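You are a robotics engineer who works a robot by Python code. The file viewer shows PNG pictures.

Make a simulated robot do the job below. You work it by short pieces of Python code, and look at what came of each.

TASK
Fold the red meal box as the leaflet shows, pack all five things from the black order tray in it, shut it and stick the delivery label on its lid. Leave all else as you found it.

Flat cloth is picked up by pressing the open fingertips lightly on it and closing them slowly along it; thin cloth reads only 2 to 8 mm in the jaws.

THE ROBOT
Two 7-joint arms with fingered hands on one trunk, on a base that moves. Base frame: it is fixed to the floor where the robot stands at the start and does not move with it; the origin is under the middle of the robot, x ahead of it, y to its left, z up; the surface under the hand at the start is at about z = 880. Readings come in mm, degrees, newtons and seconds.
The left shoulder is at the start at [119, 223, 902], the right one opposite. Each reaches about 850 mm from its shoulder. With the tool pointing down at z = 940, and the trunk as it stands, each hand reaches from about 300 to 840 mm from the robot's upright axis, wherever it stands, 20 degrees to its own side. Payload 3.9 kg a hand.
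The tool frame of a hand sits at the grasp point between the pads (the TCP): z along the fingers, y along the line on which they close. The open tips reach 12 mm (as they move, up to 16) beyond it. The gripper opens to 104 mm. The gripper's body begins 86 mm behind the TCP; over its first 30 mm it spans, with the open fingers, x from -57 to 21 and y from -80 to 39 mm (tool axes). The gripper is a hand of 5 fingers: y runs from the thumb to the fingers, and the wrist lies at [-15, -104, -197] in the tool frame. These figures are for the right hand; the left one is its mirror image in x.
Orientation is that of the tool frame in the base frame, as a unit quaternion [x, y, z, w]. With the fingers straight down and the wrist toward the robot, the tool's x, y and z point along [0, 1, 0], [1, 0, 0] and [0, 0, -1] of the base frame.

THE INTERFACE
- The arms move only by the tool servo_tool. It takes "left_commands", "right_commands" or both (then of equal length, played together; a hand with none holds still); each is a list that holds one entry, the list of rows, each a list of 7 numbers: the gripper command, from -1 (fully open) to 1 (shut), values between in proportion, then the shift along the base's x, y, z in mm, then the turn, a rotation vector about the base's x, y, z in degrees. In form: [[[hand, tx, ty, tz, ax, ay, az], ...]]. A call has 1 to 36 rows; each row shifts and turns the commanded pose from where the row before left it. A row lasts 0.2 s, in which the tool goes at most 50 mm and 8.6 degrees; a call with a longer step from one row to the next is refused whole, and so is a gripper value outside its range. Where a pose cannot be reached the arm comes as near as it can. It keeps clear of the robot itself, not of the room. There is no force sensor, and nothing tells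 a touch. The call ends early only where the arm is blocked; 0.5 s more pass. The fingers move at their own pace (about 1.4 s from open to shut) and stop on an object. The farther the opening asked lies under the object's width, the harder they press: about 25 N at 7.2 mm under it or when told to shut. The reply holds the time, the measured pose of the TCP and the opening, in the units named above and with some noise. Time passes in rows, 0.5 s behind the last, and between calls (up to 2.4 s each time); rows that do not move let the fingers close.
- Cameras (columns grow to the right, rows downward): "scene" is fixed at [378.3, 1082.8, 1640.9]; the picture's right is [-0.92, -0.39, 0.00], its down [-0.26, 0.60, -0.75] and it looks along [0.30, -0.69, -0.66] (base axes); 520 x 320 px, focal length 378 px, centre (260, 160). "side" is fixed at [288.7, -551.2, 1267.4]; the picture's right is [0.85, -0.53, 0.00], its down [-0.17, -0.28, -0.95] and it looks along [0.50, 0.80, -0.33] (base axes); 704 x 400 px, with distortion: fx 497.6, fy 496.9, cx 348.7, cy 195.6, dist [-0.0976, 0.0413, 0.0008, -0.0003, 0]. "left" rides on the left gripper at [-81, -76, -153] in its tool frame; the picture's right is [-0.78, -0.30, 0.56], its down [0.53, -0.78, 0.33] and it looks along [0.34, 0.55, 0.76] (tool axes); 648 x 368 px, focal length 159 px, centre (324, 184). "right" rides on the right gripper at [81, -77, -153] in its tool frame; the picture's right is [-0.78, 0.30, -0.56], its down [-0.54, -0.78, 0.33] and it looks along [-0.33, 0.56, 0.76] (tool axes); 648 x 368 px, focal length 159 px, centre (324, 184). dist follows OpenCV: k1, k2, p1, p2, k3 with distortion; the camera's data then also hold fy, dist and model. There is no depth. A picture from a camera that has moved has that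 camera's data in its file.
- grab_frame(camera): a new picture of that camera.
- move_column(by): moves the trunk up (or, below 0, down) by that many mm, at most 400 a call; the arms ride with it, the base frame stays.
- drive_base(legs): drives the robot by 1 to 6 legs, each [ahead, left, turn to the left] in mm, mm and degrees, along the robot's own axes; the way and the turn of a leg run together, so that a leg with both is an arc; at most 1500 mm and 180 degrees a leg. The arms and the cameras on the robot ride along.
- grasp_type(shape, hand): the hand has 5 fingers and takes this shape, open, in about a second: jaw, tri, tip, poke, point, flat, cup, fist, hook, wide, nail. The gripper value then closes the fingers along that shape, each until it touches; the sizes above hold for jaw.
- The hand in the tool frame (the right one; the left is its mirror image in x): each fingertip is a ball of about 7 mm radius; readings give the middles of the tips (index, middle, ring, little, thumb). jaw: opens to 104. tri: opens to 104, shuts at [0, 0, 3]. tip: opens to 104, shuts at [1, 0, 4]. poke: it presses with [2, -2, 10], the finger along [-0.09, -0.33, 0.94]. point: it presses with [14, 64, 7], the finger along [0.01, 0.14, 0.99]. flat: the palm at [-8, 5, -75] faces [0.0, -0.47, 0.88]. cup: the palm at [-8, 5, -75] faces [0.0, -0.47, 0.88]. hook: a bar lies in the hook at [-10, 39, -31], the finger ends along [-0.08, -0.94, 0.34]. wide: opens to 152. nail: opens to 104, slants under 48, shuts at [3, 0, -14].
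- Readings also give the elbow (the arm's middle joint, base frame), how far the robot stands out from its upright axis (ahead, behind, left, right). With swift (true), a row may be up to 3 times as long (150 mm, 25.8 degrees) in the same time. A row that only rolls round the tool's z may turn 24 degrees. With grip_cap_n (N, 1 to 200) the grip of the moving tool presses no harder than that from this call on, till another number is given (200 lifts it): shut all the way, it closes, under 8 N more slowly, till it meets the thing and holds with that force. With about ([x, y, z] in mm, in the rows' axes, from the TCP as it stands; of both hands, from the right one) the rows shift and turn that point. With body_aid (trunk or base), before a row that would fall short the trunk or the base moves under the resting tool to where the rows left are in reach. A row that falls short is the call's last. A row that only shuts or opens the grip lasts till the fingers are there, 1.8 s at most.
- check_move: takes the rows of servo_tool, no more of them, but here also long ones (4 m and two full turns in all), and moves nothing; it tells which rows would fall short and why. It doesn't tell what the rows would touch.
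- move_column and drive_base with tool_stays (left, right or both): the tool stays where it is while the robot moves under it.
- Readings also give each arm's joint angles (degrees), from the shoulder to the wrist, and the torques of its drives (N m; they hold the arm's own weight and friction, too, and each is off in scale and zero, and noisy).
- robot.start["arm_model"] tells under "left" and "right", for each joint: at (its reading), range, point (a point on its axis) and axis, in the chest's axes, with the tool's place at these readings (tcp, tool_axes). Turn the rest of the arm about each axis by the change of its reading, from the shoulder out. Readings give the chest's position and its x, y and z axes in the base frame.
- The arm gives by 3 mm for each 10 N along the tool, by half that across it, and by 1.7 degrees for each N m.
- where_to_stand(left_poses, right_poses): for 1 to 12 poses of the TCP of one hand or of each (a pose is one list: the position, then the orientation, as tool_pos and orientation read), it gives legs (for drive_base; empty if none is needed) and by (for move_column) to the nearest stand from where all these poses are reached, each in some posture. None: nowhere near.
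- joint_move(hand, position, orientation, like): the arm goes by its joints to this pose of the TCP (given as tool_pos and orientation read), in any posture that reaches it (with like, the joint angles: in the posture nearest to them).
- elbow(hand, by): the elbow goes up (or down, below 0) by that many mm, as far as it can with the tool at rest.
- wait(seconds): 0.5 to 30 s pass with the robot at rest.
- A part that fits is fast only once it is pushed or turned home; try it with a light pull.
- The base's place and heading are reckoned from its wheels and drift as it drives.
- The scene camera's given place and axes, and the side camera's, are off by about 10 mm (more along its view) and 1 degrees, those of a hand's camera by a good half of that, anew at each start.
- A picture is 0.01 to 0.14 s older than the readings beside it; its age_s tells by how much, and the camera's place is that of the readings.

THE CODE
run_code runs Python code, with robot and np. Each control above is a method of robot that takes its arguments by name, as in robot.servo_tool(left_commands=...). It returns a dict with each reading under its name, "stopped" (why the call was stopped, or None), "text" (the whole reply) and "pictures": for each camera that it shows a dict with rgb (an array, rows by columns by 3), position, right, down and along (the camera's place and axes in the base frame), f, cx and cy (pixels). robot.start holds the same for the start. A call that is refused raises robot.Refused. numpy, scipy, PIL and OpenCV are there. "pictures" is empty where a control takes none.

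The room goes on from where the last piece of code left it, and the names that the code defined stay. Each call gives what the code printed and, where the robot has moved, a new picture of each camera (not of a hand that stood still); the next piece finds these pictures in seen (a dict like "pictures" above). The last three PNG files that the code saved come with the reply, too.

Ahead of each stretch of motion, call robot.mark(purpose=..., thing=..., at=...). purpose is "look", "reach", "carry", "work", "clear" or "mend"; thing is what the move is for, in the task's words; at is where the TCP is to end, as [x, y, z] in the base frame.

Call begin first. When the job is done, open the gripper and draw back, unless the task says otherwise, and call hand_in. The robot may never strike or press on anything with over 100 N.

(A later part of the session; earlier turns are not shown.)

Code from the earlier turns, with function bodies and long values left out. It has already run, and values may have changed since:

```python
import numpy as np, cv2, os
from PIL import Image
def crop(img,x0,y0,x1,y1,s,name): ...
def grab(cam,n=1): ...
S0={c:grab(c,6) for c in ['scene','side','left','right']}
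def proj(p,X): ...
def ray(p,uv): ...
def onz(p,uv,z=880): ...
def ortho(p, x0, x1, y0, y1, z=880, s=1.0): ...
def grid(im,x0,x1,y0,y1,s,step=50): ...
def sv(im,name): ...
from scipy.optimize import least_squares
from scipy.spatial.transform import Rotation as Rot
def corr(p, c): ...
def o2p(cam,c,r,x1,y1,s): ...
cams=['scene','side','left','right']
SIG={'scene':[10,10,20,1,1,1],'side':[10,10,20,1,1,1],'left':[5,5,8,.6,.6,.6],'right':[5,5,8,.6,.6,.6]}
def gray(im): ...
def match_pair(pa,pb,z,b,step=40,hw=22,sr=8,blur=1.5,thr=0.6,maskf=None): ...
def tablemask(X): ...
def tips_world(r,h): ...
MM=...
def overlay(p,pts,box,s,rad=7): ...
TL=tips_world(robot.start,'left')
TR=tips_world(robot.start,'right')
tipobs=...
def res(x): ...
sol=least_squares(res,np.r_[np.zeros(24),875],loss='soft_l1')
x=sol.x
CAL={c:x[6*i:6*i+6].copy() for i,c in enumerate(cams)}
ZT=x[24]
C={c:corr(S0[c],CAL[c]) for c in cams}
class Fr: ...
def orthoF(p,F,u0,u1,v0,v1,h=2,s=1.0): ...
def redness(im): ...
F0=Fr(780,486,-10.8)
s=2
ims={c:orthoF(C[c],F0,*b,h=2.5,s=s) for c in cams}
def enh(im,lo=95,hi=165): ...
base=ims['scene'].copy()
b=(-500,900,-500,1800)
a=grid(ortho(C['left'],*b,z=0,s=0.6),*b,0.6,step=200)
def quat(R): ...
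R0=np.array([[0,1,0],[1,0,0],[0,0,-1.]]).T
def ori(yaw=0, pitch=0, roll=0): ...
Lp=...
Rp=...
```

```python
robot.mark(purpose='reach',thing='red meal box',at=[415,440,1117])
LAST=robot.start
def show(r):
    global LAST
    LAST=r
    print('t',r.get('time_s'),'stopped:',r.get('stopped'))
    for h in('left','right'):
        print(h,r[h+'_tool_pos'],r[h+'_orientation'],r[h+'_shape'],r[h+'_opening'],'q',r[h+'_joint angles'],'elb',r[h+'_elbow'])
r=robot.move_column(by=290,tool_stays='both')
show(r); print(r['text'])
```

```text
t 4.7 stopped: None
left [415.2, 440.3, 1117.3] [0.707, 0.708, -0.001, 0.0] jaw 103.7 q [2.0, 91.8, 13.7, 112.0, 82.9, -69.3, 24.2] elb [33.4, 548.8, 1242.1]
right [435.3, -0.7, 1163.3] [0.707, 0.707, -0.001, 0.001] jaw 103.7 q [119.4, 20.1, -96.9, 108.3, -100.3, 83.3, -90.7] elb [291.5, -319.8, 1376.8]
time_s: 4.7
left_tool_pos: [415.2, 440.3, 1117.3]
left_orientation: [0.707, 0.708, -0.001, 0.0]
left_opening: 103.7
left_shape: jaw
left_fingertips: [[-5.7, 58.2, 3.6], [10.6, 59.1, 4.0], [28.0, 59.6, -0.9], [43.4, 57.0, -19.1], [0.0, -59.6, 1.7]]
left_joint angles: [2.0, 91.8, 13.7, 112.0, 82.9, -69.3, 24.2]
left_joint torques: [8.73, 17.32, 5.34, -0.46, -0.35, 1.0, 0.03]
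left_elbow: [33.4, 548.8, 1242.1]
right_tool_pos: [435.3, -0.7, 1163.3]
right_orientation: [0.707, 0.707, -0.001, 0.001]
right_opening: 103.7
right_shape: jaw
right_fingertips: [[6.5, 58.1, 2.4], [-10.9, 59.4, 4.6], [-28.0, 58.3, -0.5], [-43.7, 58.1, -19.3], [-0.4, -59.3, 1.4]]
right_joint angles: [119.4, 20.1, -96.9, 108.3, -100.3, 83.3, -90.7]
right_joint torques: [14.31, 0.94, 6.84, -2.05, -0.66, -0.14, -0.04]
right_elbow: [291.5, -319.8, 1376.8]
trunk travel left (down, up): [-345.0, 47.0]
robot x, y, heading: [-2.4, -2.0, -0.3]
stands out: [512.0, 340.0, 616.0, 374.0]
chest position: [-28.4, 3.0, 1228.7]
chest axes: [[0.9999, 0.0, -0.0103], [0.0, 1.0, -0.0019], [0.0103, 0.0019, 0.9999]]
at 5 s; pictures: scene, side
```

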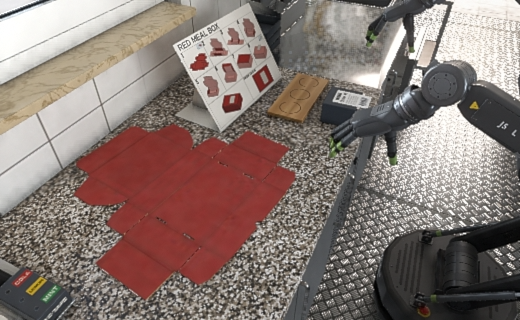

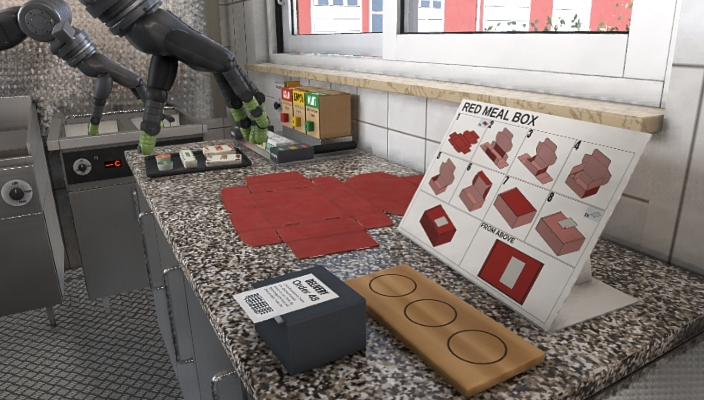

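```python
AM=robot.start['arm_model']
def rodr(a,t):
    K=np.array([[0,-a[2],a[1]],[a[2],0,-a[0]],[-a[1],a[0],0]]); return np.eye(3)+np.sin(t)*K+(1-np.cos(t))*K@K
def orthn(M):
    U,_,Vt=np.linalg.svd(M); return U@Vt
ARM={h:dict(at=np.array(AM[h]['at']),P=np.array(AM[h]['point']),A=np.array([np.array(a)/np.linalg.norm(a) for a in AM[h]['axis']]),tcp=np.array(AM[h]['tcp']),Rt=orthn(np.array(AM[h]['tool_axes']).T),rng=np.array(AM[h]['range'])) for h in('left','right')}
def chest_of(r): return np.array(r['chest position']),orthn(np.array(r['chest axes']).T)
def fk(h,q,ch,full=False):
    m=ARM[h]; R=ch[1].copy(); t=ch[0].copy(); Ps=[];As=[]
    for i in range(7):
        Ps.append(R@m['P'][i]+t); As.append(R@m['A'][i])
        Ri=rodr(m['A'][i],np.radians(q[i]-m['at'][i])); t=t+R@(m['P'][i]-Ri@m['P'][i]); R=R@Ri
    p=R@m['tcp']+t; Rt=R@m['Rt']
    return (p,Rt,np.array(Ps),np.array(As)) if full else (p,Rt)
for h in('left','right'):
    p,R_,Ps,As=fk(h,LAST[h+'_joint angles'],chest_of(LAST),True); print(p,LAST[h+'_tool_pos'],Ps[3],LAST[h+'_elbow'])
def ik(h,p,R,q0,ch,it=60,cen=0.0):
    m=ARM[h]; q=np.array(q0,float); lo=m['rng'][:,0]+2; hi=m['rng'][:,1]-2
    for k in range(it):
        pp,RR,Ps,As=fk(h,q,ch,True)
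        e=np.r_[(p-pp)/300,Rot.from_matrix(R@RR.T).as_rotvec()]
        J=np.r_[np.cross(As,pp-Ps).T/300,As.T]
        if np.abs(e).max()<3e-4 and (cen==0 or k>it*0.7): break
        W=np.ones(7)
        for _ in range(2):
            Jw=J*W; Ji=Jw.T@np.linalg.inv(Jw@Jw.T+1e-3*np.eye(6)); dq=Ji@e
            W[((q<=lo+1e-6)&(dq<0))|((q>=hi-1e-6)&(dq>0))]=0
        if cen and k<it*0.7:
            g=-((q-(lo+hi)/2)/((hi-lo)/2))**3
            dq=dq+cen*(np.eye(7)-Ji@Jw)@(g*W)
        dq=np.degrees(dq); dq*=min(1,20/max(1e-9,np.abs(dq).max()))
        q=np.clip(q+dq,lo,hi)
    pp,RR=fk(h,q,ch)
    return q,np.linalg.norm(p-pp),np.degrees(np.linalg.norm(Rot.from_matrix(R@RR.T).as_rotvec()))
def margin(h,q): m=ARM[h]['rng']; return min((q-m[:,0]).min(),(m[:,1]-q).min())
ch=chest_of(LAST)
for D in (450,520,590):
    print('D',D)
    for p,y,pt in [((20,60,5),-30,0),((-170,60,5),0,30),((-60,60,70),0,0),((0,300,5),-90,20),((0,150,150),-90,0),((130,200,5),-90,50),((220,120,5),-90,50),((0,100,40),-90,0),((0,0,40),0,0),((87,150,200),-30,40),((87,0,320),0,40)]:
        P_=np.array([D,0,880])+p
        q,e,a=ik('left',P_,ori(y,pt),[30,50,0,90,60,-50,0],ch,cen=0.3)
        print(p,y,pt,q.round(0),round(e,1),round(a,1),fk('left',q,ch,True)[2][3].round(0))
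```

```text
[ 410.64  440.06 1119.2 ] [415.2, 440.3, 1117.3] [  28.22  551.66 1243.81] [33.4, 548.8, 1242.1]
[ 432.56   -0.84 1164.27] [435.3, -0.7, 1163.3] [ 286.2  -315.5  1378.53] [291.5, -319.8, 1376.8]
D 450
(20, 60, 5) -30 0 [ 49.  32. -64. 105.  37. -68.  34.] 0.0 0.0 [ 231.  382. 1044.]
(-170, 60, 5) 0 30 [-17.  19. -54. 134. -58. -68.  57.] 0.0 0.0 [-76. 315. 925.]
(-60, 60, 70) 0 0 [  62.   30.  -77.  126.   31. -100.   83.] 0.0 0.0 [ 269.  373. 1092.]
(0, 300, 5) -90 20 [ 36.  45. -27.  66. 108. -90. -90.] 0.0 0.0 [ 163.  450. 1046.]
(0, 150, 150) -90 0 [ 69.  45. -59.  95. 102. -80. -45.] 0.0 0.0 [ 241.  442. 1148.]
(130, 200, 5) -90 50 [  52.   19.   -4.   24.   98. -103. -105.] 54.8 1.6 [ 265.  327. 1050.]
(220, 120, 5) -90 50 [  56.   12.  -11.   24.  101.  -93. -102.] 111.6 2.8 [ 285.  286. 1061.]
(0, 100, 40) -90 0 [ 56.  37. -60.  91.  90. -72. -47.] 0.0 0.0 [ 241.  406. 1084.]
(0, 0, 40) 0 0 [ 56.  17. -71. 106.  23. -95.  73.] 0.0 0.0 [ 275.  302. 1051.]
(87, 150, 200) -30 40 [ 34.  44. -29. 117.  39. -42.  19.] 0.0 0.0 [ 157.  446. 1037.]
(87, 0, 320) 0 40 [ 66.   9. -53. 112.  -4. -98.  53.] 0.0 0.0 [ 311.  257. 1103.]
D 520
(20, 60, 5) -30 0 [ 54.  26. -62.  88.  42. -63.  24.] 0.0 0.0 [ 258.  352. 1056.]
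(-170, 60, 5) 0 30 [ -7.  16. -48. 129. -46. -67.  52.] 0.0 0.0 [-20. 300. 910.]
(-60, 60, 70) 0 0 [ 64.  29. -75. 112.  33. -91.  75.] 0.0 0.0 [ 277.  364. 1100.]
(0, 300, 5) -90 20 [  53.   33.  -28.   37.   97.  -97. -100.] 0.0 0.0 [ 243.  394. 1072.]
(0, 150, 150) -90 0 [ 72.  35. -58.  74. 100. -85. -55.] 0.0 0.0 [ 278.  397. 1152.]
(130, 200, 5) -90 50 [  55.   18.   -8.   24.  101. -100. -103.] 111.5 2.7 [ 274.  325. 1063.]
(220, 120, 5) -90 50 [  67.    9.  -13.    5.  101.  -92. -110.] 162.1 4.7 [ 314.  269. 1115.]
(0, 100, 40) -90 0 [ 61.  27. -57.  71.  90. -76. -58.] 0.0 0.0 [ 275.  358. 1091.]
(0, 0, 40) 0 0 [ 61.  14. -71.  91.  27. -86.  67.] 0.0 0.0 [ 292.  288. 1073.]
(87, 150, 200) -30 40 [ 44.  39. -34. 101.  46. -38.  10.] 0.0 0.0 [ 201.  420. 1048.]
(87, 0, 320) 0 40 [ 72.  10. -56.  97.   1. -86.  57.] 0.0 0.0 [ 321.  266. 1134.]
D 590
(20, 60, 5) -30 0 [ 59.  18. -60.  67.  48. -58.  12.] 0.0 0.0 [ 285.  308. 1071.]
(-170, 60, 5) 0 30 [  4.  15. -45. 120. -37. -66.  51.] 0.0 0.0 [ 43. 293. 909.]
(-60, 60, 70) 0 0 [ 65.  24. -71.  97.  34. -84.  65.] 0.0 0.0 [ 289.  342. 1103.]
(0, 300, 5) -90 20 [  62.   26.  -22.   24.   85.  -99. -104.] 43.0 1.7 [ 279.  361. 1101.]
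(0, 150, 150) -90 0 [ 77.  21. -53.  46.  93. -90. -69.] 0.0 0.0 [ 316.  325. 1170.]
(130, 200, 5) -90 50 [  67.   16.  -11.    5.  100. -100. -111.] 162.5 4.0 [ 307.  309. 1119.]
(220, 120, 5) -90 50 [  69.    8.  -12.    4.  102.  -91. -109.] 225.5 5.5 [ 319.  264. 1127.]
(0, 100, 40) -90 0 [ 68.  13. -50.  40.  85. -82. -74.] 0.0 0.0 [ 312.  282. 1116.]
(0, 0, 40) 0 0 [ 64.   9. -68.  73.  29. -77.  58.] 0.0 0.0 [ 305.  257. 1090.]
(87, 150, 200) -30 40 [ 53.  32. -37.  82.  56. -34.  -4.] 0.0 0.0 [ 245.  386. 1067.]
(87, 0, 320) 0 40 [ 76.   8. -58.  80.   3. -73.  57.] 0.0 0.0 [ 329.  252. 1158.]
at 5 s; pictures: none, as the robot has not moved
```

```python
robot.mark(purpose='reach',thing='red meal box',at=[605,485,1163])
r=robot.drive_base(legs=[[160,503,-2.1]])
show(r); print(r['robot x, y, heading'],r['chest position'],r['stands out'])
S1={c:grab(c,3) for c in cams}; R1=r
C1={c:corr(S1[c],CAL[c]) for c in cams}
b=(420,1250,100,1350)
sv(grid(ortho(C1['left'],*b,z=881,s=1.2),*b,1.2),'a.png')
sv(grid(ortho(C1['right'],*b,z=881,s=1.2),*b,1.2),'b.png')
```

```text
t 8.6 stopped: None
left [597.7, 930.7, 1116.6] [0.718, 0.696, -0.002, 0.001] jaw 103.7 q [2.2, 91.4, 13.8, 112.1, 82.7, -69.6, 24.1] elb [218.6, 1051.0, 1243.2]
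right [605.1, 490.7, 1162.4] [0.718, 0.696, -0.001, 0.0] jaw 103.7 q [119.4, 20.1, -96.8, 108.2, -100.2, 83.3, -90.9] elb [448.9, 176.5, 1379.9]
[166.0, 504.5, -1.8] [142.4, 507.7, 1228.7] [513.0, 340.0, 617.0, 373.0]
at 9 s; pictures: scene, right, left, side, a.png, b.png
```

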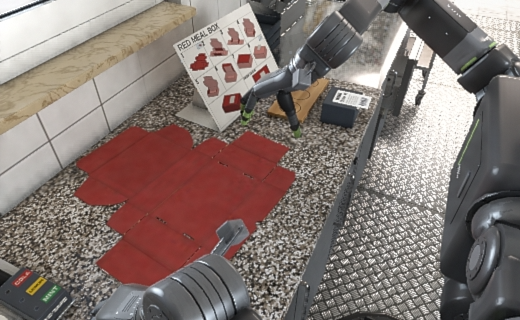

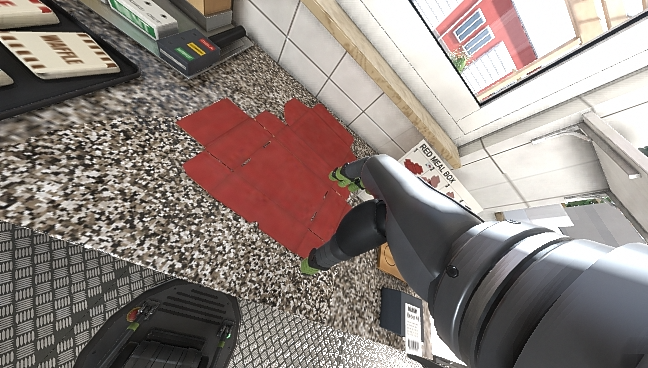

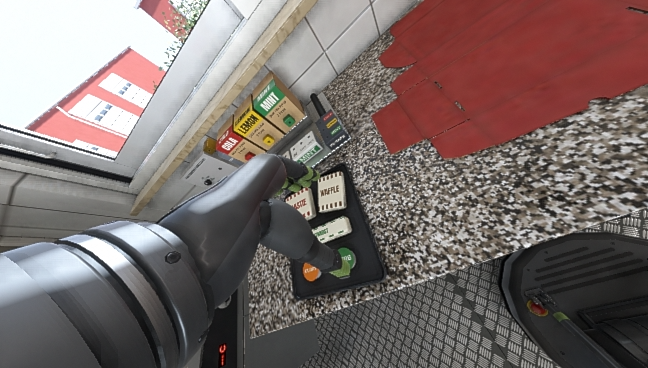

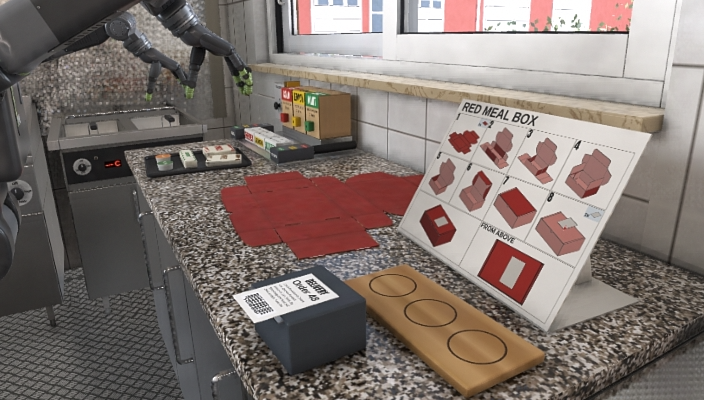

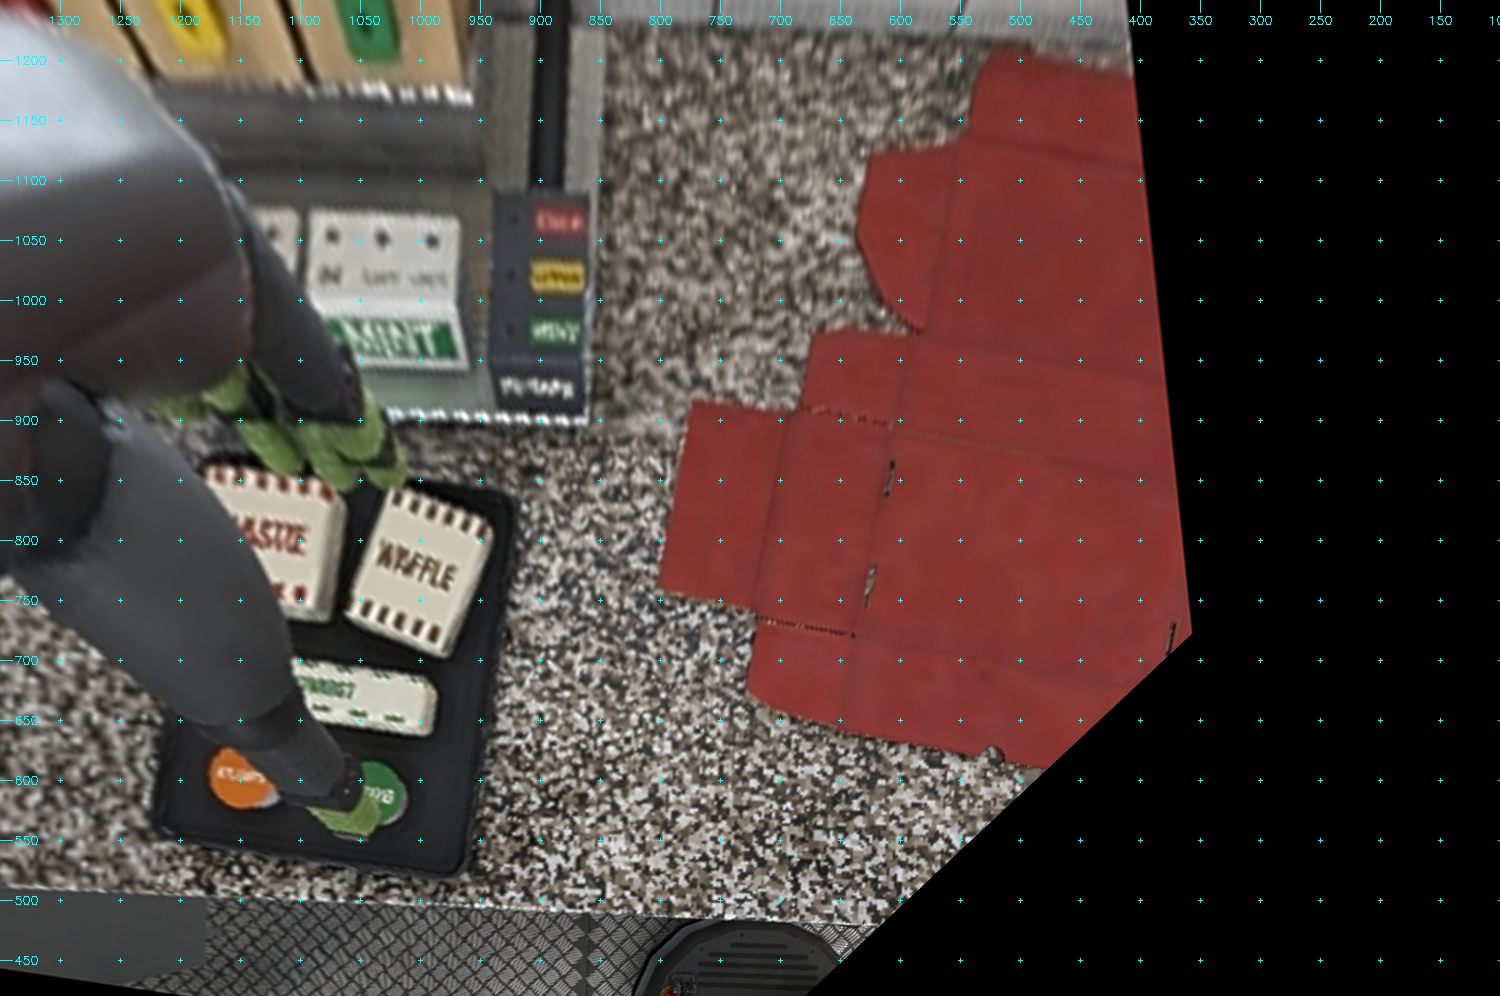

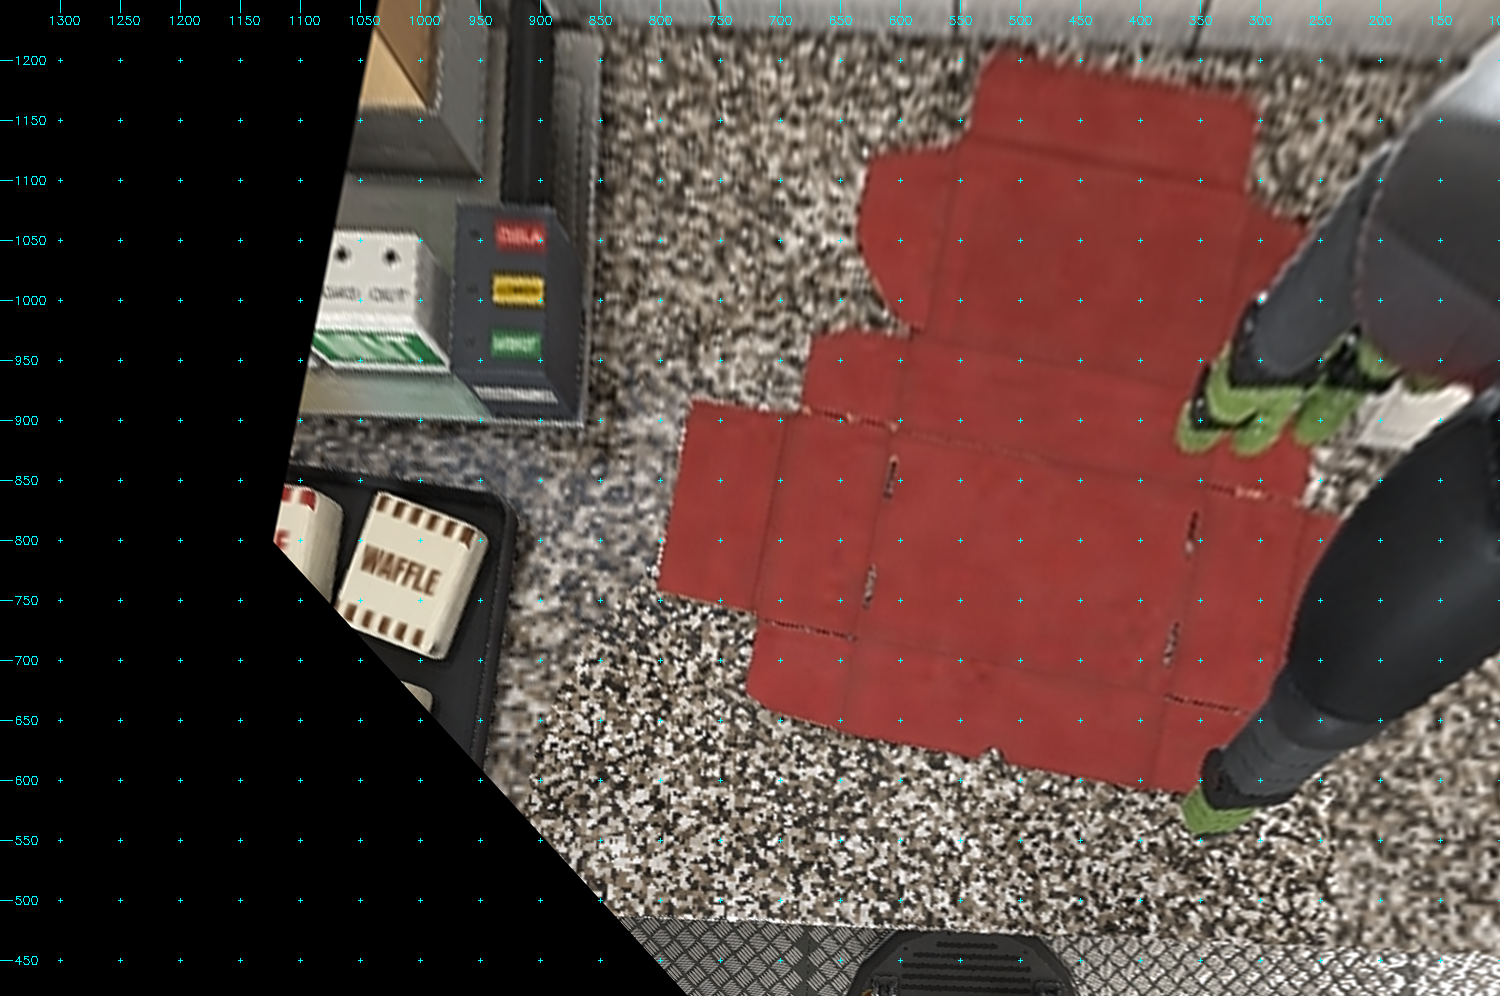

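```python
def xform(p,d):
    R=Rot.from_euler('z',d[2],degrees=True).as_matrix(); c=np.array([700,500,0.])
    q=dict(p); q['position']=R@(p['position']-c)+c+np.array([d[0],d[1],0])
    for k in('right','down','along'): q[k]=R@p[k]
    return q
DR=np.array([4.,5.,0.])
def views(x):
    cal={c:x[6*i:6*i+6] for i,c in enumerate(cams)}
    V={c+'0':xform(corr(S0[c],cal[c]),x[25:28]) for c in cams}
    for j,c in enumerate(('left','right')):
        V[c+'1']=corr(corr(S1[c],cal[c]),x[28+6*j:34+6*j])
    return V
x=np.r_[np.concatenate([CAL[c] for c in cams]),ZT,DR,np.zeros(12)]
def tm2(X): return tablemask(X-np.array([4,5,0]))
V=views(x); M2={(a+'0',b+'0'):m for (a,b),m in MM.items()}
for a_,b_ in [('left1','scene0'),('right1','scene0'),('left1','right1'),('left1','left0'),('right1','right0'),('right1','side0'),('left1','side0')]:
    m=match_pair(V[a_],V[b_],ZT,(450,1220,50,900),step=25,maskf=tm2); M2[a_,b_]=m; print(a_,b_,len(m))
def res2(x):
    z=x[24]; out=[]; V=views(x)
    for (a_,b_),m in M2.items():
        if not m: continue
        ua=np.array([k[0] for k in m]);ub=np.array([k[1] for k in m])
        X=(onz(V[a_],ua,z)+onz(V[b_],ub,z))/2
        out+=list((proj(V[a_],X)-ua).ravel()/0.4)+list((proj(V[b_],X)-ub).ravel()/0.4)
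    for c,X,uv,s in tipobs: out+=list((proj(corr(S0[c],x[6*cams.index(c):6*cams.index(c)+6]),X)[0]-uv)/s)
    for i,c in enumerate(cams): out+=list(x[6*i:6*i+6]/SIG[c])
    out+=list(x[28:40]/np.array([.5,.5,.5,.1,.1,.1]*2))
    return np.array(out)
sol=least_squares(res2,x,loss='soft_l1'); x=sol.x
print(x[:24].reshape(4,6),x[24:],np.median(np.abs(res2(x))))
CAL={c:x[6*i:6*i+6].copy() for i,c in enumerate(cams)}; ZT=x[24]; DR=x[25:28].copy()
def cal(p,c):
    q=corr(p,CAL[c])
    return xform(q,DR) if c in('scene','side') else q
def look(cs=cams,n=2): return {c:cal(grab(c,n),c) for c in cs}
C1={c:cal(S1[c],c) for c in cams}
a=overlay(C1['scene'],tips_world(R1,'right'),(220,70,330,150),8); b_=overlay(C1['side'],np.r_[tips_world(R1,'right'),tips_world(R1,'left')],(130,40,270,120),8)
sv(np.hstack([a,b_]),'a.png')
F0=Fr(783,491,-10.8,ZT)
b=(-200,440,-340,340)
sv(grid(orthoF(cal(S0['scene'],'scene'),F0,*b,h=2,s=2),*b,2),'b.png')
```

```text
left1 scene0 175
right1 scene0 291
left1 right1 207
left1 left0 53
right1 right0 112
right1 side0 102
left1 side0 55
[[-2.25  4.83 18.64 -0.28  0.49  0.23]
 [-0.98 -4.76  8.55  1.12 -0.6   0.58]
 [-0.7  -1.97 -1.97  0.4   0.14  0.33]
 [ 0.13 -2.25 -6.44  0.03 -0.65  0.4 ]] [880.85   0.18   5.64   0.05   0.34   0.06  -0.21  -0.     0.12   0.03  -0.72  -0.15   1.06   0.02  -0.03   0.03] 0.053065803943539436
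at 9 s; pictures: a.png, b.png
```

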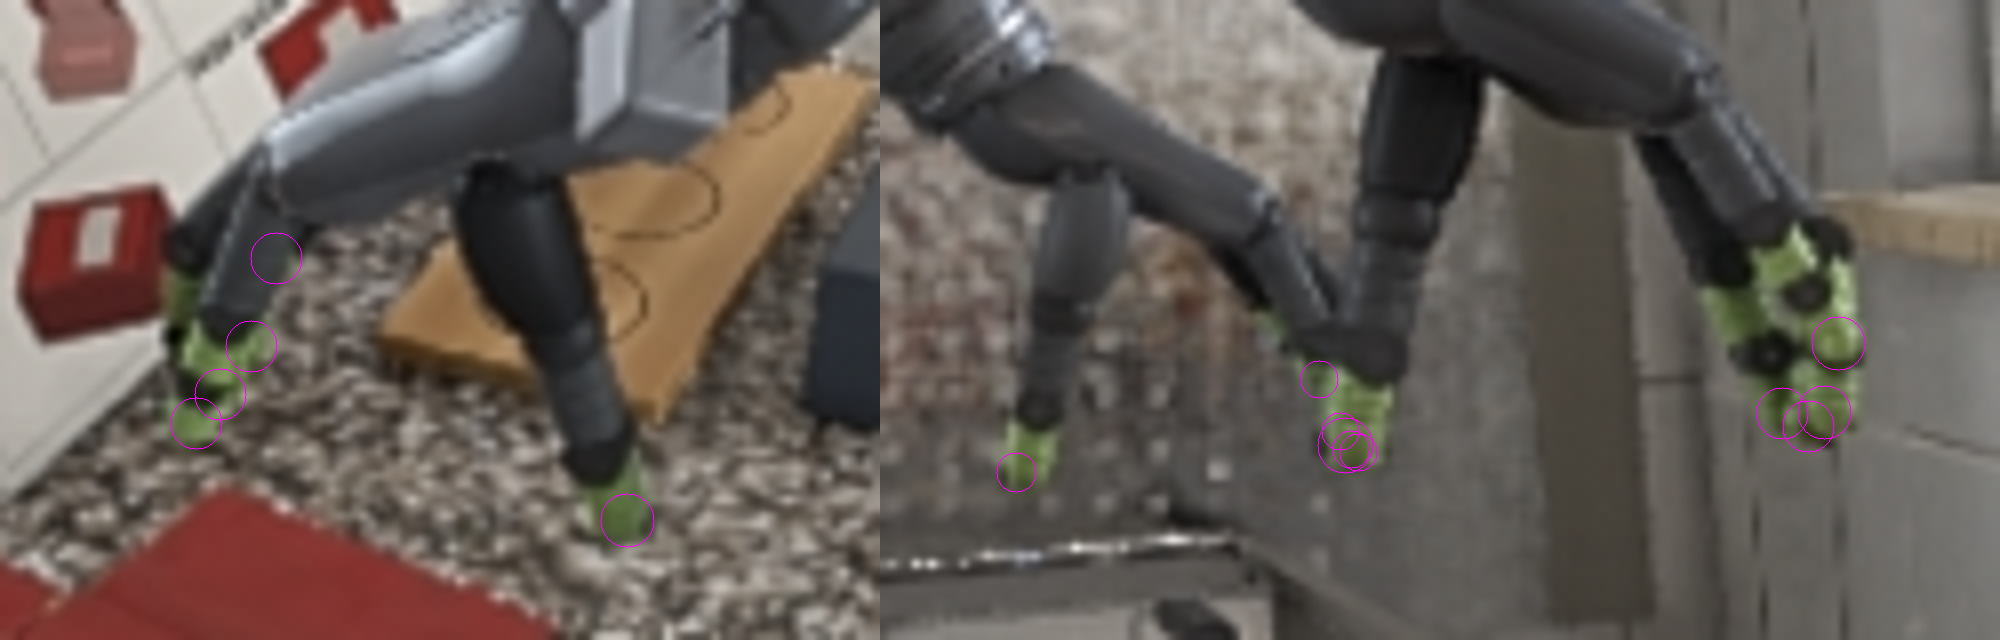

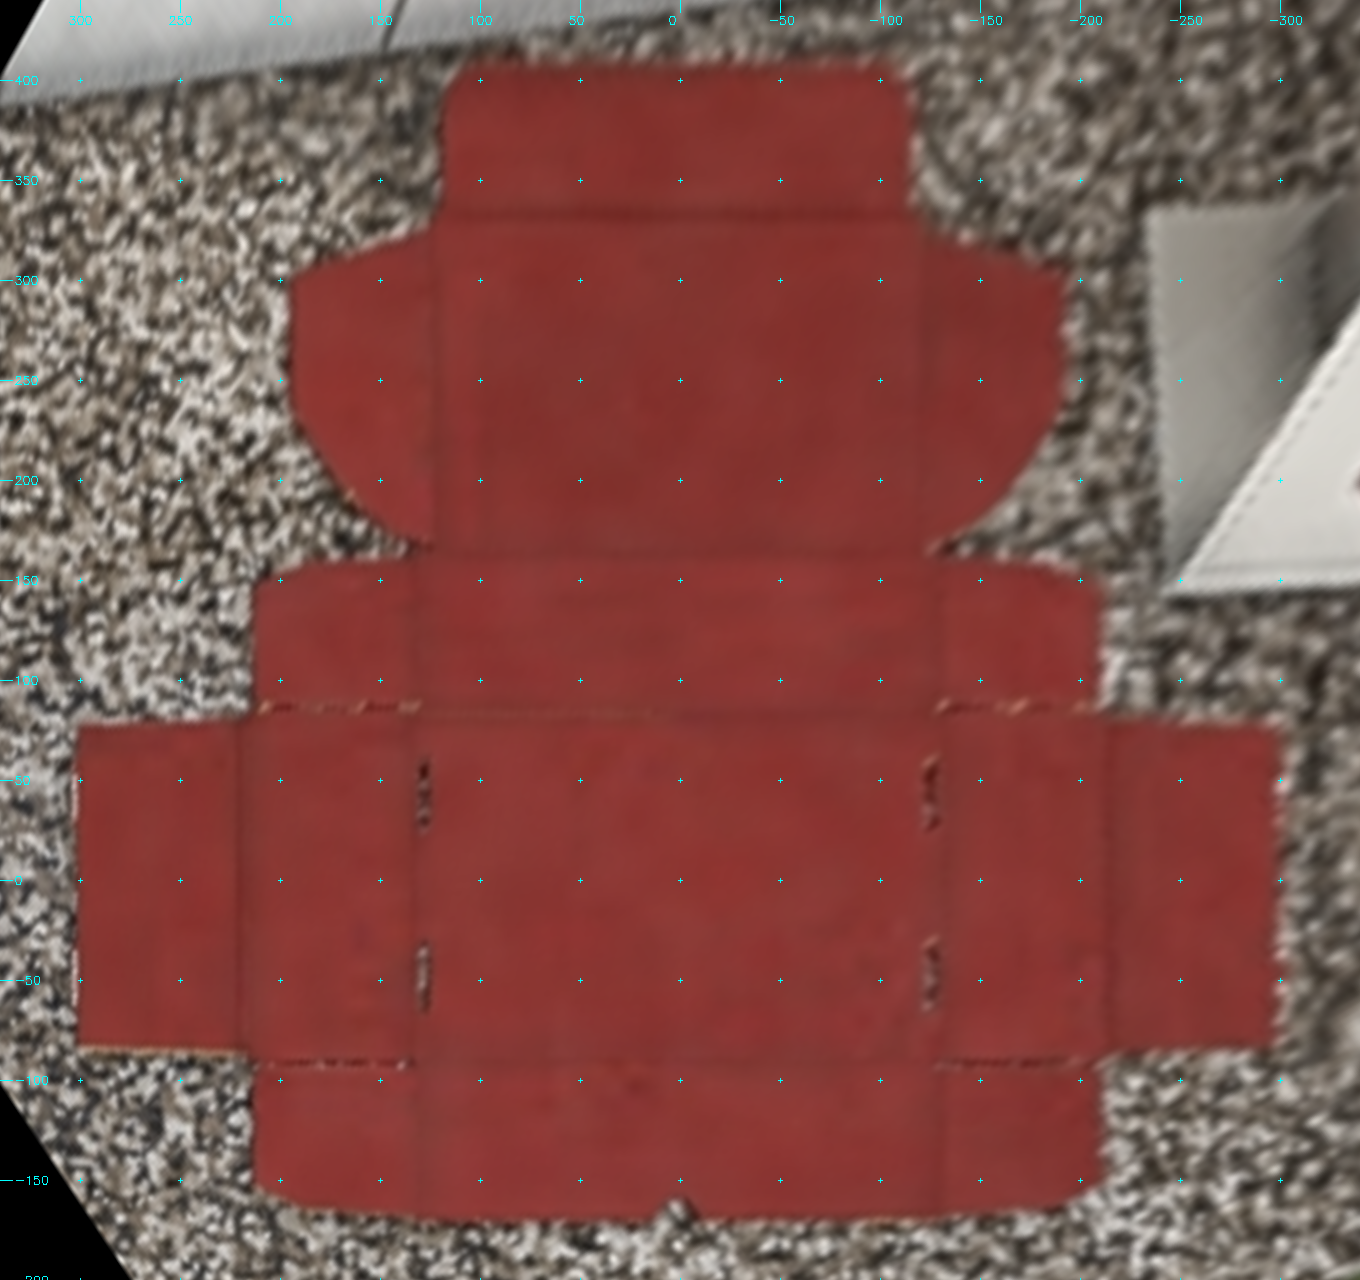

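```python
from scipy.spatial.transform import Slerp
F0=Fr(780.1,493.3,-10.8,ZT)
def meas(h,r=None):
    r=r or LAST; return np.array(r[h+'_tool_pos'],float),Rot.from_quat(r[h+'_orientation']).as_matrix()
CMD={h:[*meas(h),-1.0] for h in('left','right')}
def ang(Ra,Rb): return np.degrees(np.linalg.norm(Rot.from_matrix(Rb@Ra.T).as_rotvec()))
def gop(mm): return float(np.clip(1-2*mm/104.,-1,1))
def path(h,wps,v=40,w=7,start=None,blend=0.6,ease=True):
    """wps: (p,R,g[,v]) ; returns list of (p,R,g), one per row"""
    cur=list(start or CMD[h]); K=[cur]; T=[0]
    for wp in wps:
        p=cur[0] if wp[0] is None else np.asarray(wp[0],float); R=cur[1] if wp[1] is None else wp[1]; g=cur[2] if wp[2] is None else wp[2]
        vv=wp[3] if len(wp)>3 else v
        T.append(T[-1]+max(np.linalg.norm(p-cur[0])/vv,ang(cur[1],R)/w,1e-3)); cur=[p,R,g]; K.append(cur)
    T=np.array(T); sl=Slerp(T,Rot.from_matrix([k[1] for k in K])); Pp=np.array([k[0] for k in K]); G=np.array([k[2] for k in K])
    n=int(np.ceil(T[-1]+(1 if ease and T[-1]>2 else 0)-1e-6)); n=max(n,1)
    wt=np.ones(n)
    if ease and T[-1]>2: wt[0]=wt[-1]=0.5
    ts=np.cumsum(wt)/wt.sum()*T[-1]; out=[]
    for i,t in enumerate(ts):
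        t=min(t,T[-1]); bl=min(blend,t,T[-1]-t); tt=np.linspace(t-bl,t+bl,5)
        p=np.array([np.interp(tt,T,Pp[:,k]).mean() for k in range(3)])
        out.append([p,sl(t).as_matrix(),float(np.interp(t,T,G))])
    return out
def stretch(seq,n,start):
    K=[list(start)]+seq; T=np.arange(len(K)); sl=Slerp(T,Rot.from_matrix([k[1] for k in K])); Pp=np.array([k[0] for k in K]); G=[k[2] for k in K]
    return [[np.array([np.interp(t,T,Pp[:,k]) for k in range(3)]),sl(t).as_matrix(),float(np.interp(t,T,G))] for t in np.linspace(0,len(seq),n+1)[1:]]
def torows(seq,st):
    rows=[];p0,R0_=st[0],st[1]
    for p,R,g in seq:
        rows.append([float(g)]+[float(a) for a in p-p0]+[float(a) for a in np.degrees(Rot.from_matrix(R@R0_.T).as_rotvec())]); p0,R0_=p,R
    return rows
def pad(seqs):
    n=max(len(s) for s in seqs.values())
    return {h:s+[s[-1]]*(n-len(s)) for h,s in seqs.items()},n
def status(r,hs=('left','right')):
    print('t',r['time_s'],'stopped:',r['stopped'])
    for h in hs:
        p,R=meas(h,r); print(' ',h,p,'err',p-CMD[h][0],'rot',np.degrees(Rot.from_matrix(R@CMD[h][1].T).as_rotvec()).round(1),r[h+'_shape'],r[h+'_opening'],'q',np.round(r[h+'_joint angles']),'elb',np.round(r[h+'_elbow']))
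def run(left=None,right=None,quiet=False,**kw):
    global LAST
    seqs,n=pad({h:s for h,s in(('left',left),('right',right)) if s})
    k=int(np.ceil(n/36)); m=int(np.ceil(n/k))
    for i in range(0,n,m):
        args={h+'_commands':[torows(s[i:i+m],CMD[h])] for h,s in seqs.items()}
        r=robot.servo_tool(**args,**kw); LAST=r
        for h,s in seqs.items(): CMD[h]=list(s[i:i+m][-1])
        if r['stopped']:
            print('STOPPED',r['text']); break
    if not quiet: status(r)
    return r
def chk(left=None,right=None):
    seqs,n=pad({h:s for h,s in(('left',left),('right',right)) if s})
    st=max(1,int(np.ceil(n/36)))
    args={h+'_commands':[torows(s[st-1::st]+([s[-1]] if n%st else []),CMD[h])[:36]] for h,s in seqs.items()}
    print(n,'rows:',robot.check_move(**args)['text'])
def simq(h,seq,q=None,every=4):
    q=np.array(LAST[h+'_joint angles']) if q is None else q; ch=chest_of(LAST)
    for i,(p,R,g) in enumerate(seq):
        q,e,a=ik(h,p,R,q,ch,it=12,cen=0.15)
        if i%every==0 or i==len(seq)-1 or e>2: print(i,p.round(0),q.round(0),round(e,1),round(a,1),'elb',fk(h,q,ch,True)[2][3].round(0))
    return q
# ---- box model
TH=2.5
def rotm(ax,deg): return Rot.from_rotvec(np.radians(deg)*np.array(ax,float)).as_matrix()
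def boxpanels(F,A):
    g=lambda k:A.get(k,0.)
    def T(par,pt,ax,deg):
        R=rotm(ax,deg); pt=np.array(pt,float); return (par[0]@R,par[0]@(pt-R@pt)+par[1])
    I=(np.eye(3),np.zeros(3)); z=TH/2; out={}
    def add(n,Tm,poly): out[n]=F.w(np.array([[a,b,z] for a,b in poly])@Tm[0].T+Tm[1])
    add('base',I,[(-87,-133),(87,-133),(87,133),(-87,133)])
    Tf=T(I,(-87,0,z),(0,1,0),g('f')); add('f',Tf,[(-87,-130),(-167,-130),(-167,130),(-87,130)])
    Tb=T(I,(87,0,z),(0,-1,0),g('b')); add('b',Tb,[(87,-130),(167,-130),(167,130),(87,130)])
    Tl=T(Tb,(167,0,z),(0,-1,0),g('lid')); add('lid',Tl,[(167,-121),(336,-121),(336,121),(167,121)])
    Tt=T(Tl,(336,0,z),(0,-1,0),g('t')); add('t',Tt,[(336,-116),(396,-116),(411,-104),(411,104),(396,116),(336,116)])
    for s,n in((1,'L'),(-1,'R')):
        for sg,k,Tp in((-1,'f',Tf),(1,'b',Tb)):
            add('e'+k+n,T(Tp,(0,s*130,z),(s,0,0),g('e'+k+n)),[(sg*90,s*130),(sg*90,s*211),(sg*150,s*211),(sg*160,s*187),(sg*165,s*130)])
        add('d'+n,T(Tl,(0,s*121,z),(s,0,0),g('d'+n)),[(171,s*121),(178,s*142),(197,s*165),(236,s*192),(305,s*192),(328,s*121)])
        To=T(I,(0,s*133,z),(s,0,0),g('s'+n)); add('s'+n,To,[(-87,s*133),(87,s*133),(87,s*214),(-87,s*214)])
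        r=g('r'+n); Tr=T(To,(0,s*214,z),(s,0,0),r/2); Ti=T(Tr,(0,s*220,z),(s,0,0),r/2)
        add('i'+n,Ti,[(-83,s*220),(83,s*220),(78,s*299),(-78,s*299)])
    return out
def drawbox(p,F,A,s=2.5,box=None,pts=None,col=(0,255,255)):
    H_,W_=p['rgb'].shape[:2]; box=box or (0,0,W_,H_); x0,y0,x1,y1=box
    im=np.array(Image.fromarray(p['rgb']).crop(box).resize((int((x1-x0)*s),int((y1-y0)*s)),Image.BICUBIC))
    if F is not None:
      for n,P_ in boxpanels(F,A).items():
        for a,b in zip(P_,np.roll(P_,-1,0)):
            u=proj(p,np.linspace(a,b,8)); u=u[np.abs(u).max(1)<3000]
            if len(u)>1: cv2.polylines(im,[((u-[x0,y0])*s*16).astype(np.int32)],False,col,1,cv2.LINE_AA,4)
    if pts is not None:
        for X in pts:
            u=proj(p,X)[0]; rr=7*p['f']/((X-p['position'])@p['along'])*s
            if abs(u).max()<3000: cv2.circle(im,(int((u[0]-x0)*s),int((u[1]-y0)*s)),int(max(1,rr)),(255,0,255),1)
    return im
F1=Fr(612,500,-2.4,ZT)
hold=np.array([0,-65,TH+11.])
Rh0=ori(F0.a+50); Rh1=ori(F1.a+50)
seq=path('right',[(F0.w(hold+[0,0,60]),Rh0,gop(55)),(F0.w(hold),Rh0,None,12),(F1.w(hold),Rh1,None,20)])
chk(right=seq); simq('right',seq)
```

```text
21 rows: every row is in reach
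right fingertips at the last pose, as now bent (base frame): [[644.0, 479.0, 893.0], [657.0, 468.0, 892.0], [670.0, 457.0, 896.0], [679.0, 445.0, 915.0], [569.0, 389.0, 894.0]]
0 [ 617.  486. 1147.] [ 117.   21.  -98.  107. -103.   80.  -94.] 0.0 0.0 elb [ 451.  174. 1366.]
4 [ 712.  451. 1026.] [  97.   28. -100.   93. -111.   55. -133.] 0.0 0.0 elb [ 466.  137. 1260.]
8 [768. 429. 935.] [  89.   23. -107.   71.  -91.   37. -170.] 0.3 0.1 elb [ 478.  160. 1217.]
12 [757. 430. 894.] [  84.   24. -105.   71.  -97.   35. -169.] 0.0 0.0 elb [ 474.  157. 1187.]
16 [678. 433. 894.] [  84.   32. -106.   92. -112.   36. -154.] 0.0 0.0 elb [ 452.  113. 1191.]
20 [609. 435. 894.] [  83.   38. -105.  107. -123.   40. -146.] 0.0 0.0 elb [ 432.   85. 1186.]
at 9 s; pictures: scene, side
```

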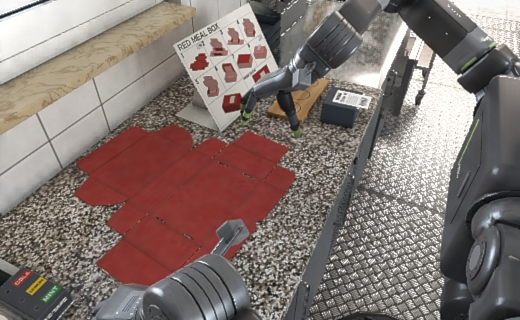

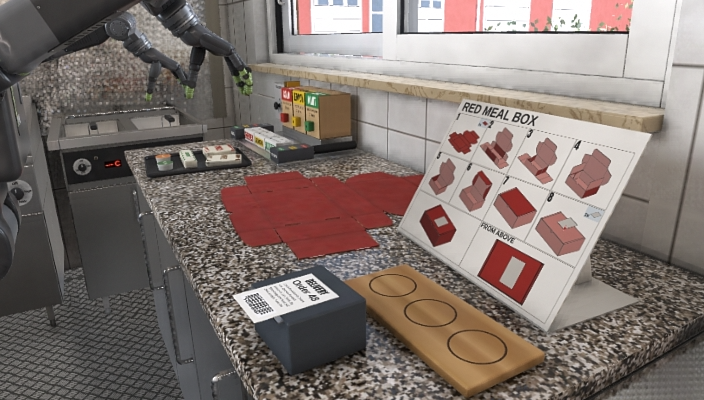

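```python
ch=chest_of(LAST)
pre=F0.w(hold+[0,0,110])
q,e,a=ik('right',pre,Rh0,[55,30,-60,85,50,-60,20],ch,cen=0.3); print(q,e,a,fk('right',q,ch,True)[2][3])
q0=np.array(LAST['right_joint angles'])
for t in np.linspace(0,1,9): print(fk('right',q0+(q-q0)*t,ch)[0].round(0))
robot.mark(purpose='reach',thing='red meal box',at=F0.w(hold).tolist())
try:
    r=robot.joint_move(hand='right',position=pre.tolist(),orientation=quat(Rh0),like=q.tolist()); LAST=r
    CMD['right']=[pre,Rh0,-1.0]; status(r)
except robot.Refused as e: print(e)
```

```text
[ 72.72  22.54 -64.02  73.58  65.96 -65.74   4.07] 9.602723653254306e-05 2.009918005319159e-05 [ 466.8   163.12 1142.62]
[ 603.  489. 1165.]
[ 549.  584. 1167.]
[ 531.  656. 1237.]
[ 578.  678. 1330.]
[ 682.  642. 1381.]
[ 793.  570. 1351.]
[ 859.  495. 1245.]
[ 847.  445. 1109.]
[ 768.  429. 1004.]
t 13.8 stopped: None
  left [ 597.6  931.5 1117.3] err [-0.1  0.8  0.7] rot [ 0.2 -0.  -0.2] jaw 103.7 q [  2.  91.  14. 112.  83. -70.  24.] elb [ 219. 1051. 1243.]
  right [ 767.7  430.1 1003.7] err [-0.22  0.65 -0.65] rot [ 0.  0. -0.] jaw 103.4 q [ 71.  22. -61.  75.  64. -67.   4.] elb [ 468.  163. 1135.]
at 14 s; pictures: scene, right, side
```

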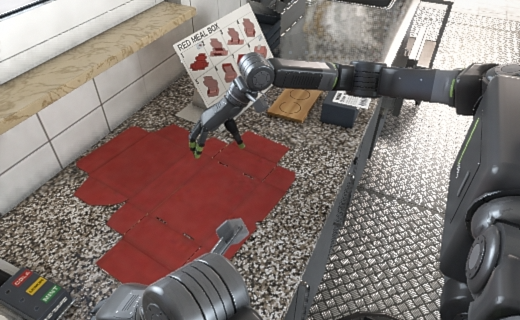

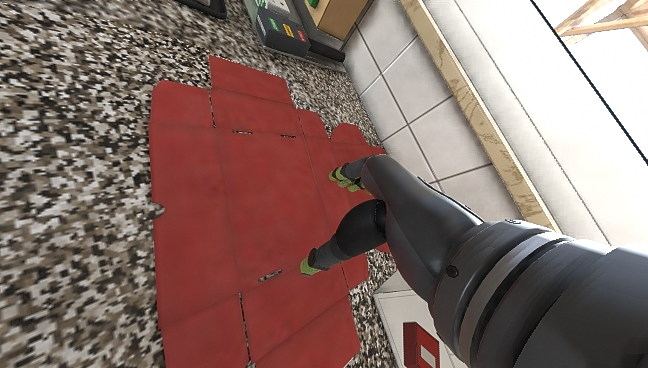

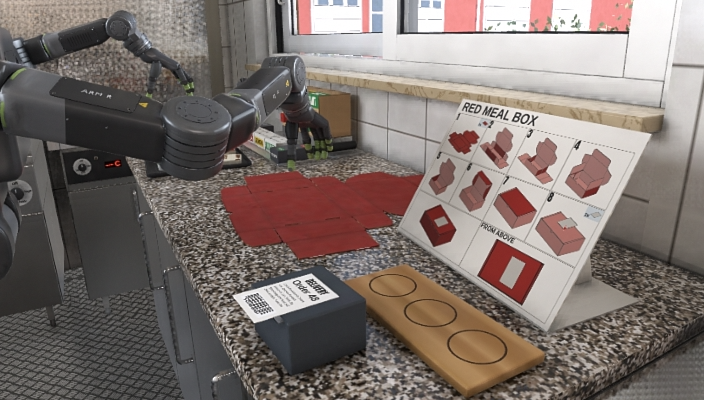

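```python
Rh0=ori(F0.a+50,1.5); Rh1=ori(F1.a+50,1.5)
hold=np.array([0,-65,TH+8.])
r=run(right=path('right',[(F0.w(hold+[0,0,22]),Rh0,gop(55),25),(F0.w(hold),Rh0,None,6)]))
print(r['right_fingertips']); print(tips_world(r,'right')); print(r['right_joint torques'])
p=cal(seen['right'] if False else r['pictures']['right'],'right')
sv(drawbox(p,F0,{},2.4,pts=tips_world(r,'right')),'a.png')
```

```text
t 16.1 stopped: None
  left [ 597.1  931.8 1117.3] err [-0.6  1.1  0.7] rot [ 0.2 -0.  -0. ] jaw 103.7 q [  2.  92.  14. 112.  83. -70.  24.] elb [ 220. 1053. 1243.]
  right [768.3 430.5 894. ] err [0.38 1.05 2.65] rot [-0.2 -0.1 -0. ] jaw 53.2 q [ 62.  21. -64.  70.  60. -54.   0.] elb [ 447.  172. 1085.]
[[6.2, 35.4, 4.0], [-10.4, 34.0, 3.9], [-27.0, 35.6, 0.2], [-42.4, 36.9, -11.8], [-0.5, -32.8, 3.5]]
[[791.9  457.72 890.9 ]
 [801.3  443.96 891.01]
 [812.95 432.05 894.81]
 [823.42 420.77 906.89]
 [743.28 409.45 889.65]]
[15.22, 1.18, 4.47, 2.45, 0.2, -0.22, -0.19]
Traceback (most recent call last):
  File "code15", line 6, in <module>
    p=cal(seen['right'] if False else r['pictures']['right'],'right')
                                      ~~~~~~~~~~~~~^^^^^^^^^
KeyError: 'right'
at 16 s; pictures: scene, right, side
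```

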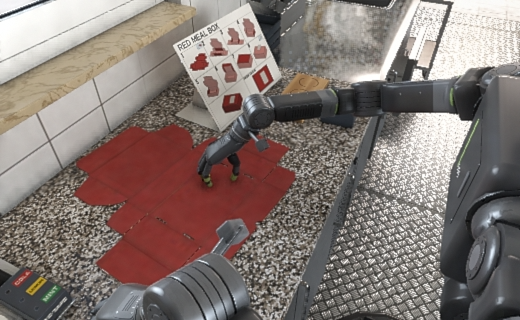

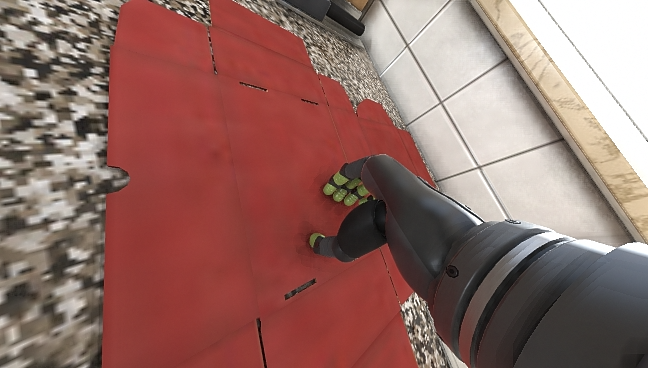

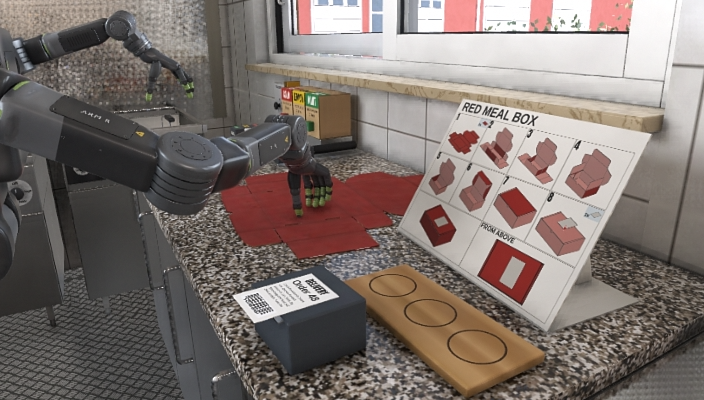

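```python
r=robot.grasp_type(shape='nail',hand='left'); LAST=r; print(r['left_fingertips'])
robot.mark(purpose='carry',thing='red meal box',at=F1.w(hold).tolist())
sr=path('right',[(F1.w(hold),Rh1,None,16)])
sl=path('left',[(F1.w([-215,150,70]),ori(F1.a-40,30),gop(42))])
simq('left',sl); chk(left=sl,right=sr)
```

```text
[[-0.2, 57.4, 1.7], [10.0, -3.7, -42.8], [24.8, -7.2, -52.5], [37.6, -9.6, -56.7], [0.0, -59.6, 1.7]]
0 [ 588.  917. 1108.] [  4.  82.  17. 116.  78. -76.  23.] 0.0 0.0 elb [ 220. 1051. 1192.]
4 [ 510.  808. 1042.] [-20.  54.  36. 142.  68. -72.  12.] 0.1 0.0 elb [ 150. 1001. 1052.]
5 [ 491.  781. 1025.] [-22.  48.  34. 142.  69. -69.   3.] 13.9 1.9 elb [ 132.  979. 1026.]
6 [ 471.  754. 1009.] [-24.  39.  33. 142.  71. -68.  -9.] 25.9 3.5 elb [110. 943. 995.]
7 [452. 727. 992.] [-26.  28.  31. 142.  73. -67. -22.] 34.0 4.6 elb [ 83. 894. 966.]
8 [433. 700. 976.] [-30.  17.  29. 142.  75. -67. -37.] 37.5 5.0 elb [ 52. 839. 952.]
9 [413. 672. 959.] [-35.   9.  26. 142.  77. -65. -51.] 36.4 4.9 elb [ 17. 794. 957.]
10 [403. 659. 951.] [-39.   6.  24. 142.  78. -63. -58.] 34.1 4.5 elb [ -0. 777. 965.]
11 rows: left hand would fall short: row 6, 7, 8, 9, 10, 11 (row 6: joint 4 at its end (1 is at the shoulder); short by 21.0 mm and 3.0 degrees; no clear posture reaches the last pose from here; it does with the base -100.0 mm ahead and 0.0 to the left; it does with the tool turned by [-10.0, -11.0, 0.0] degrees about the base axes; with body_aid the robot looks for a place from which the rows are in reach)
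left fingertips at the last pose, as now bent (base frame): [[441.0, 623.0, 980.0], [390.0, 681.0, 990.0], [397.0, 697.0, 994.0], [400.0, 709.0, 1000.0], [366.0, 692.0, 921.0]]
right fingertips at the last pose, as now bent (base frame): [[628.0, 465.0, 888.0], [640.0, 453.0, 888.0], [653.0, 443.0, 892.0], [665.0, 434.0, 904.0], [585.0, 409.0, 888.0]]
at 17 s; pictures: scene, right, left, side
```

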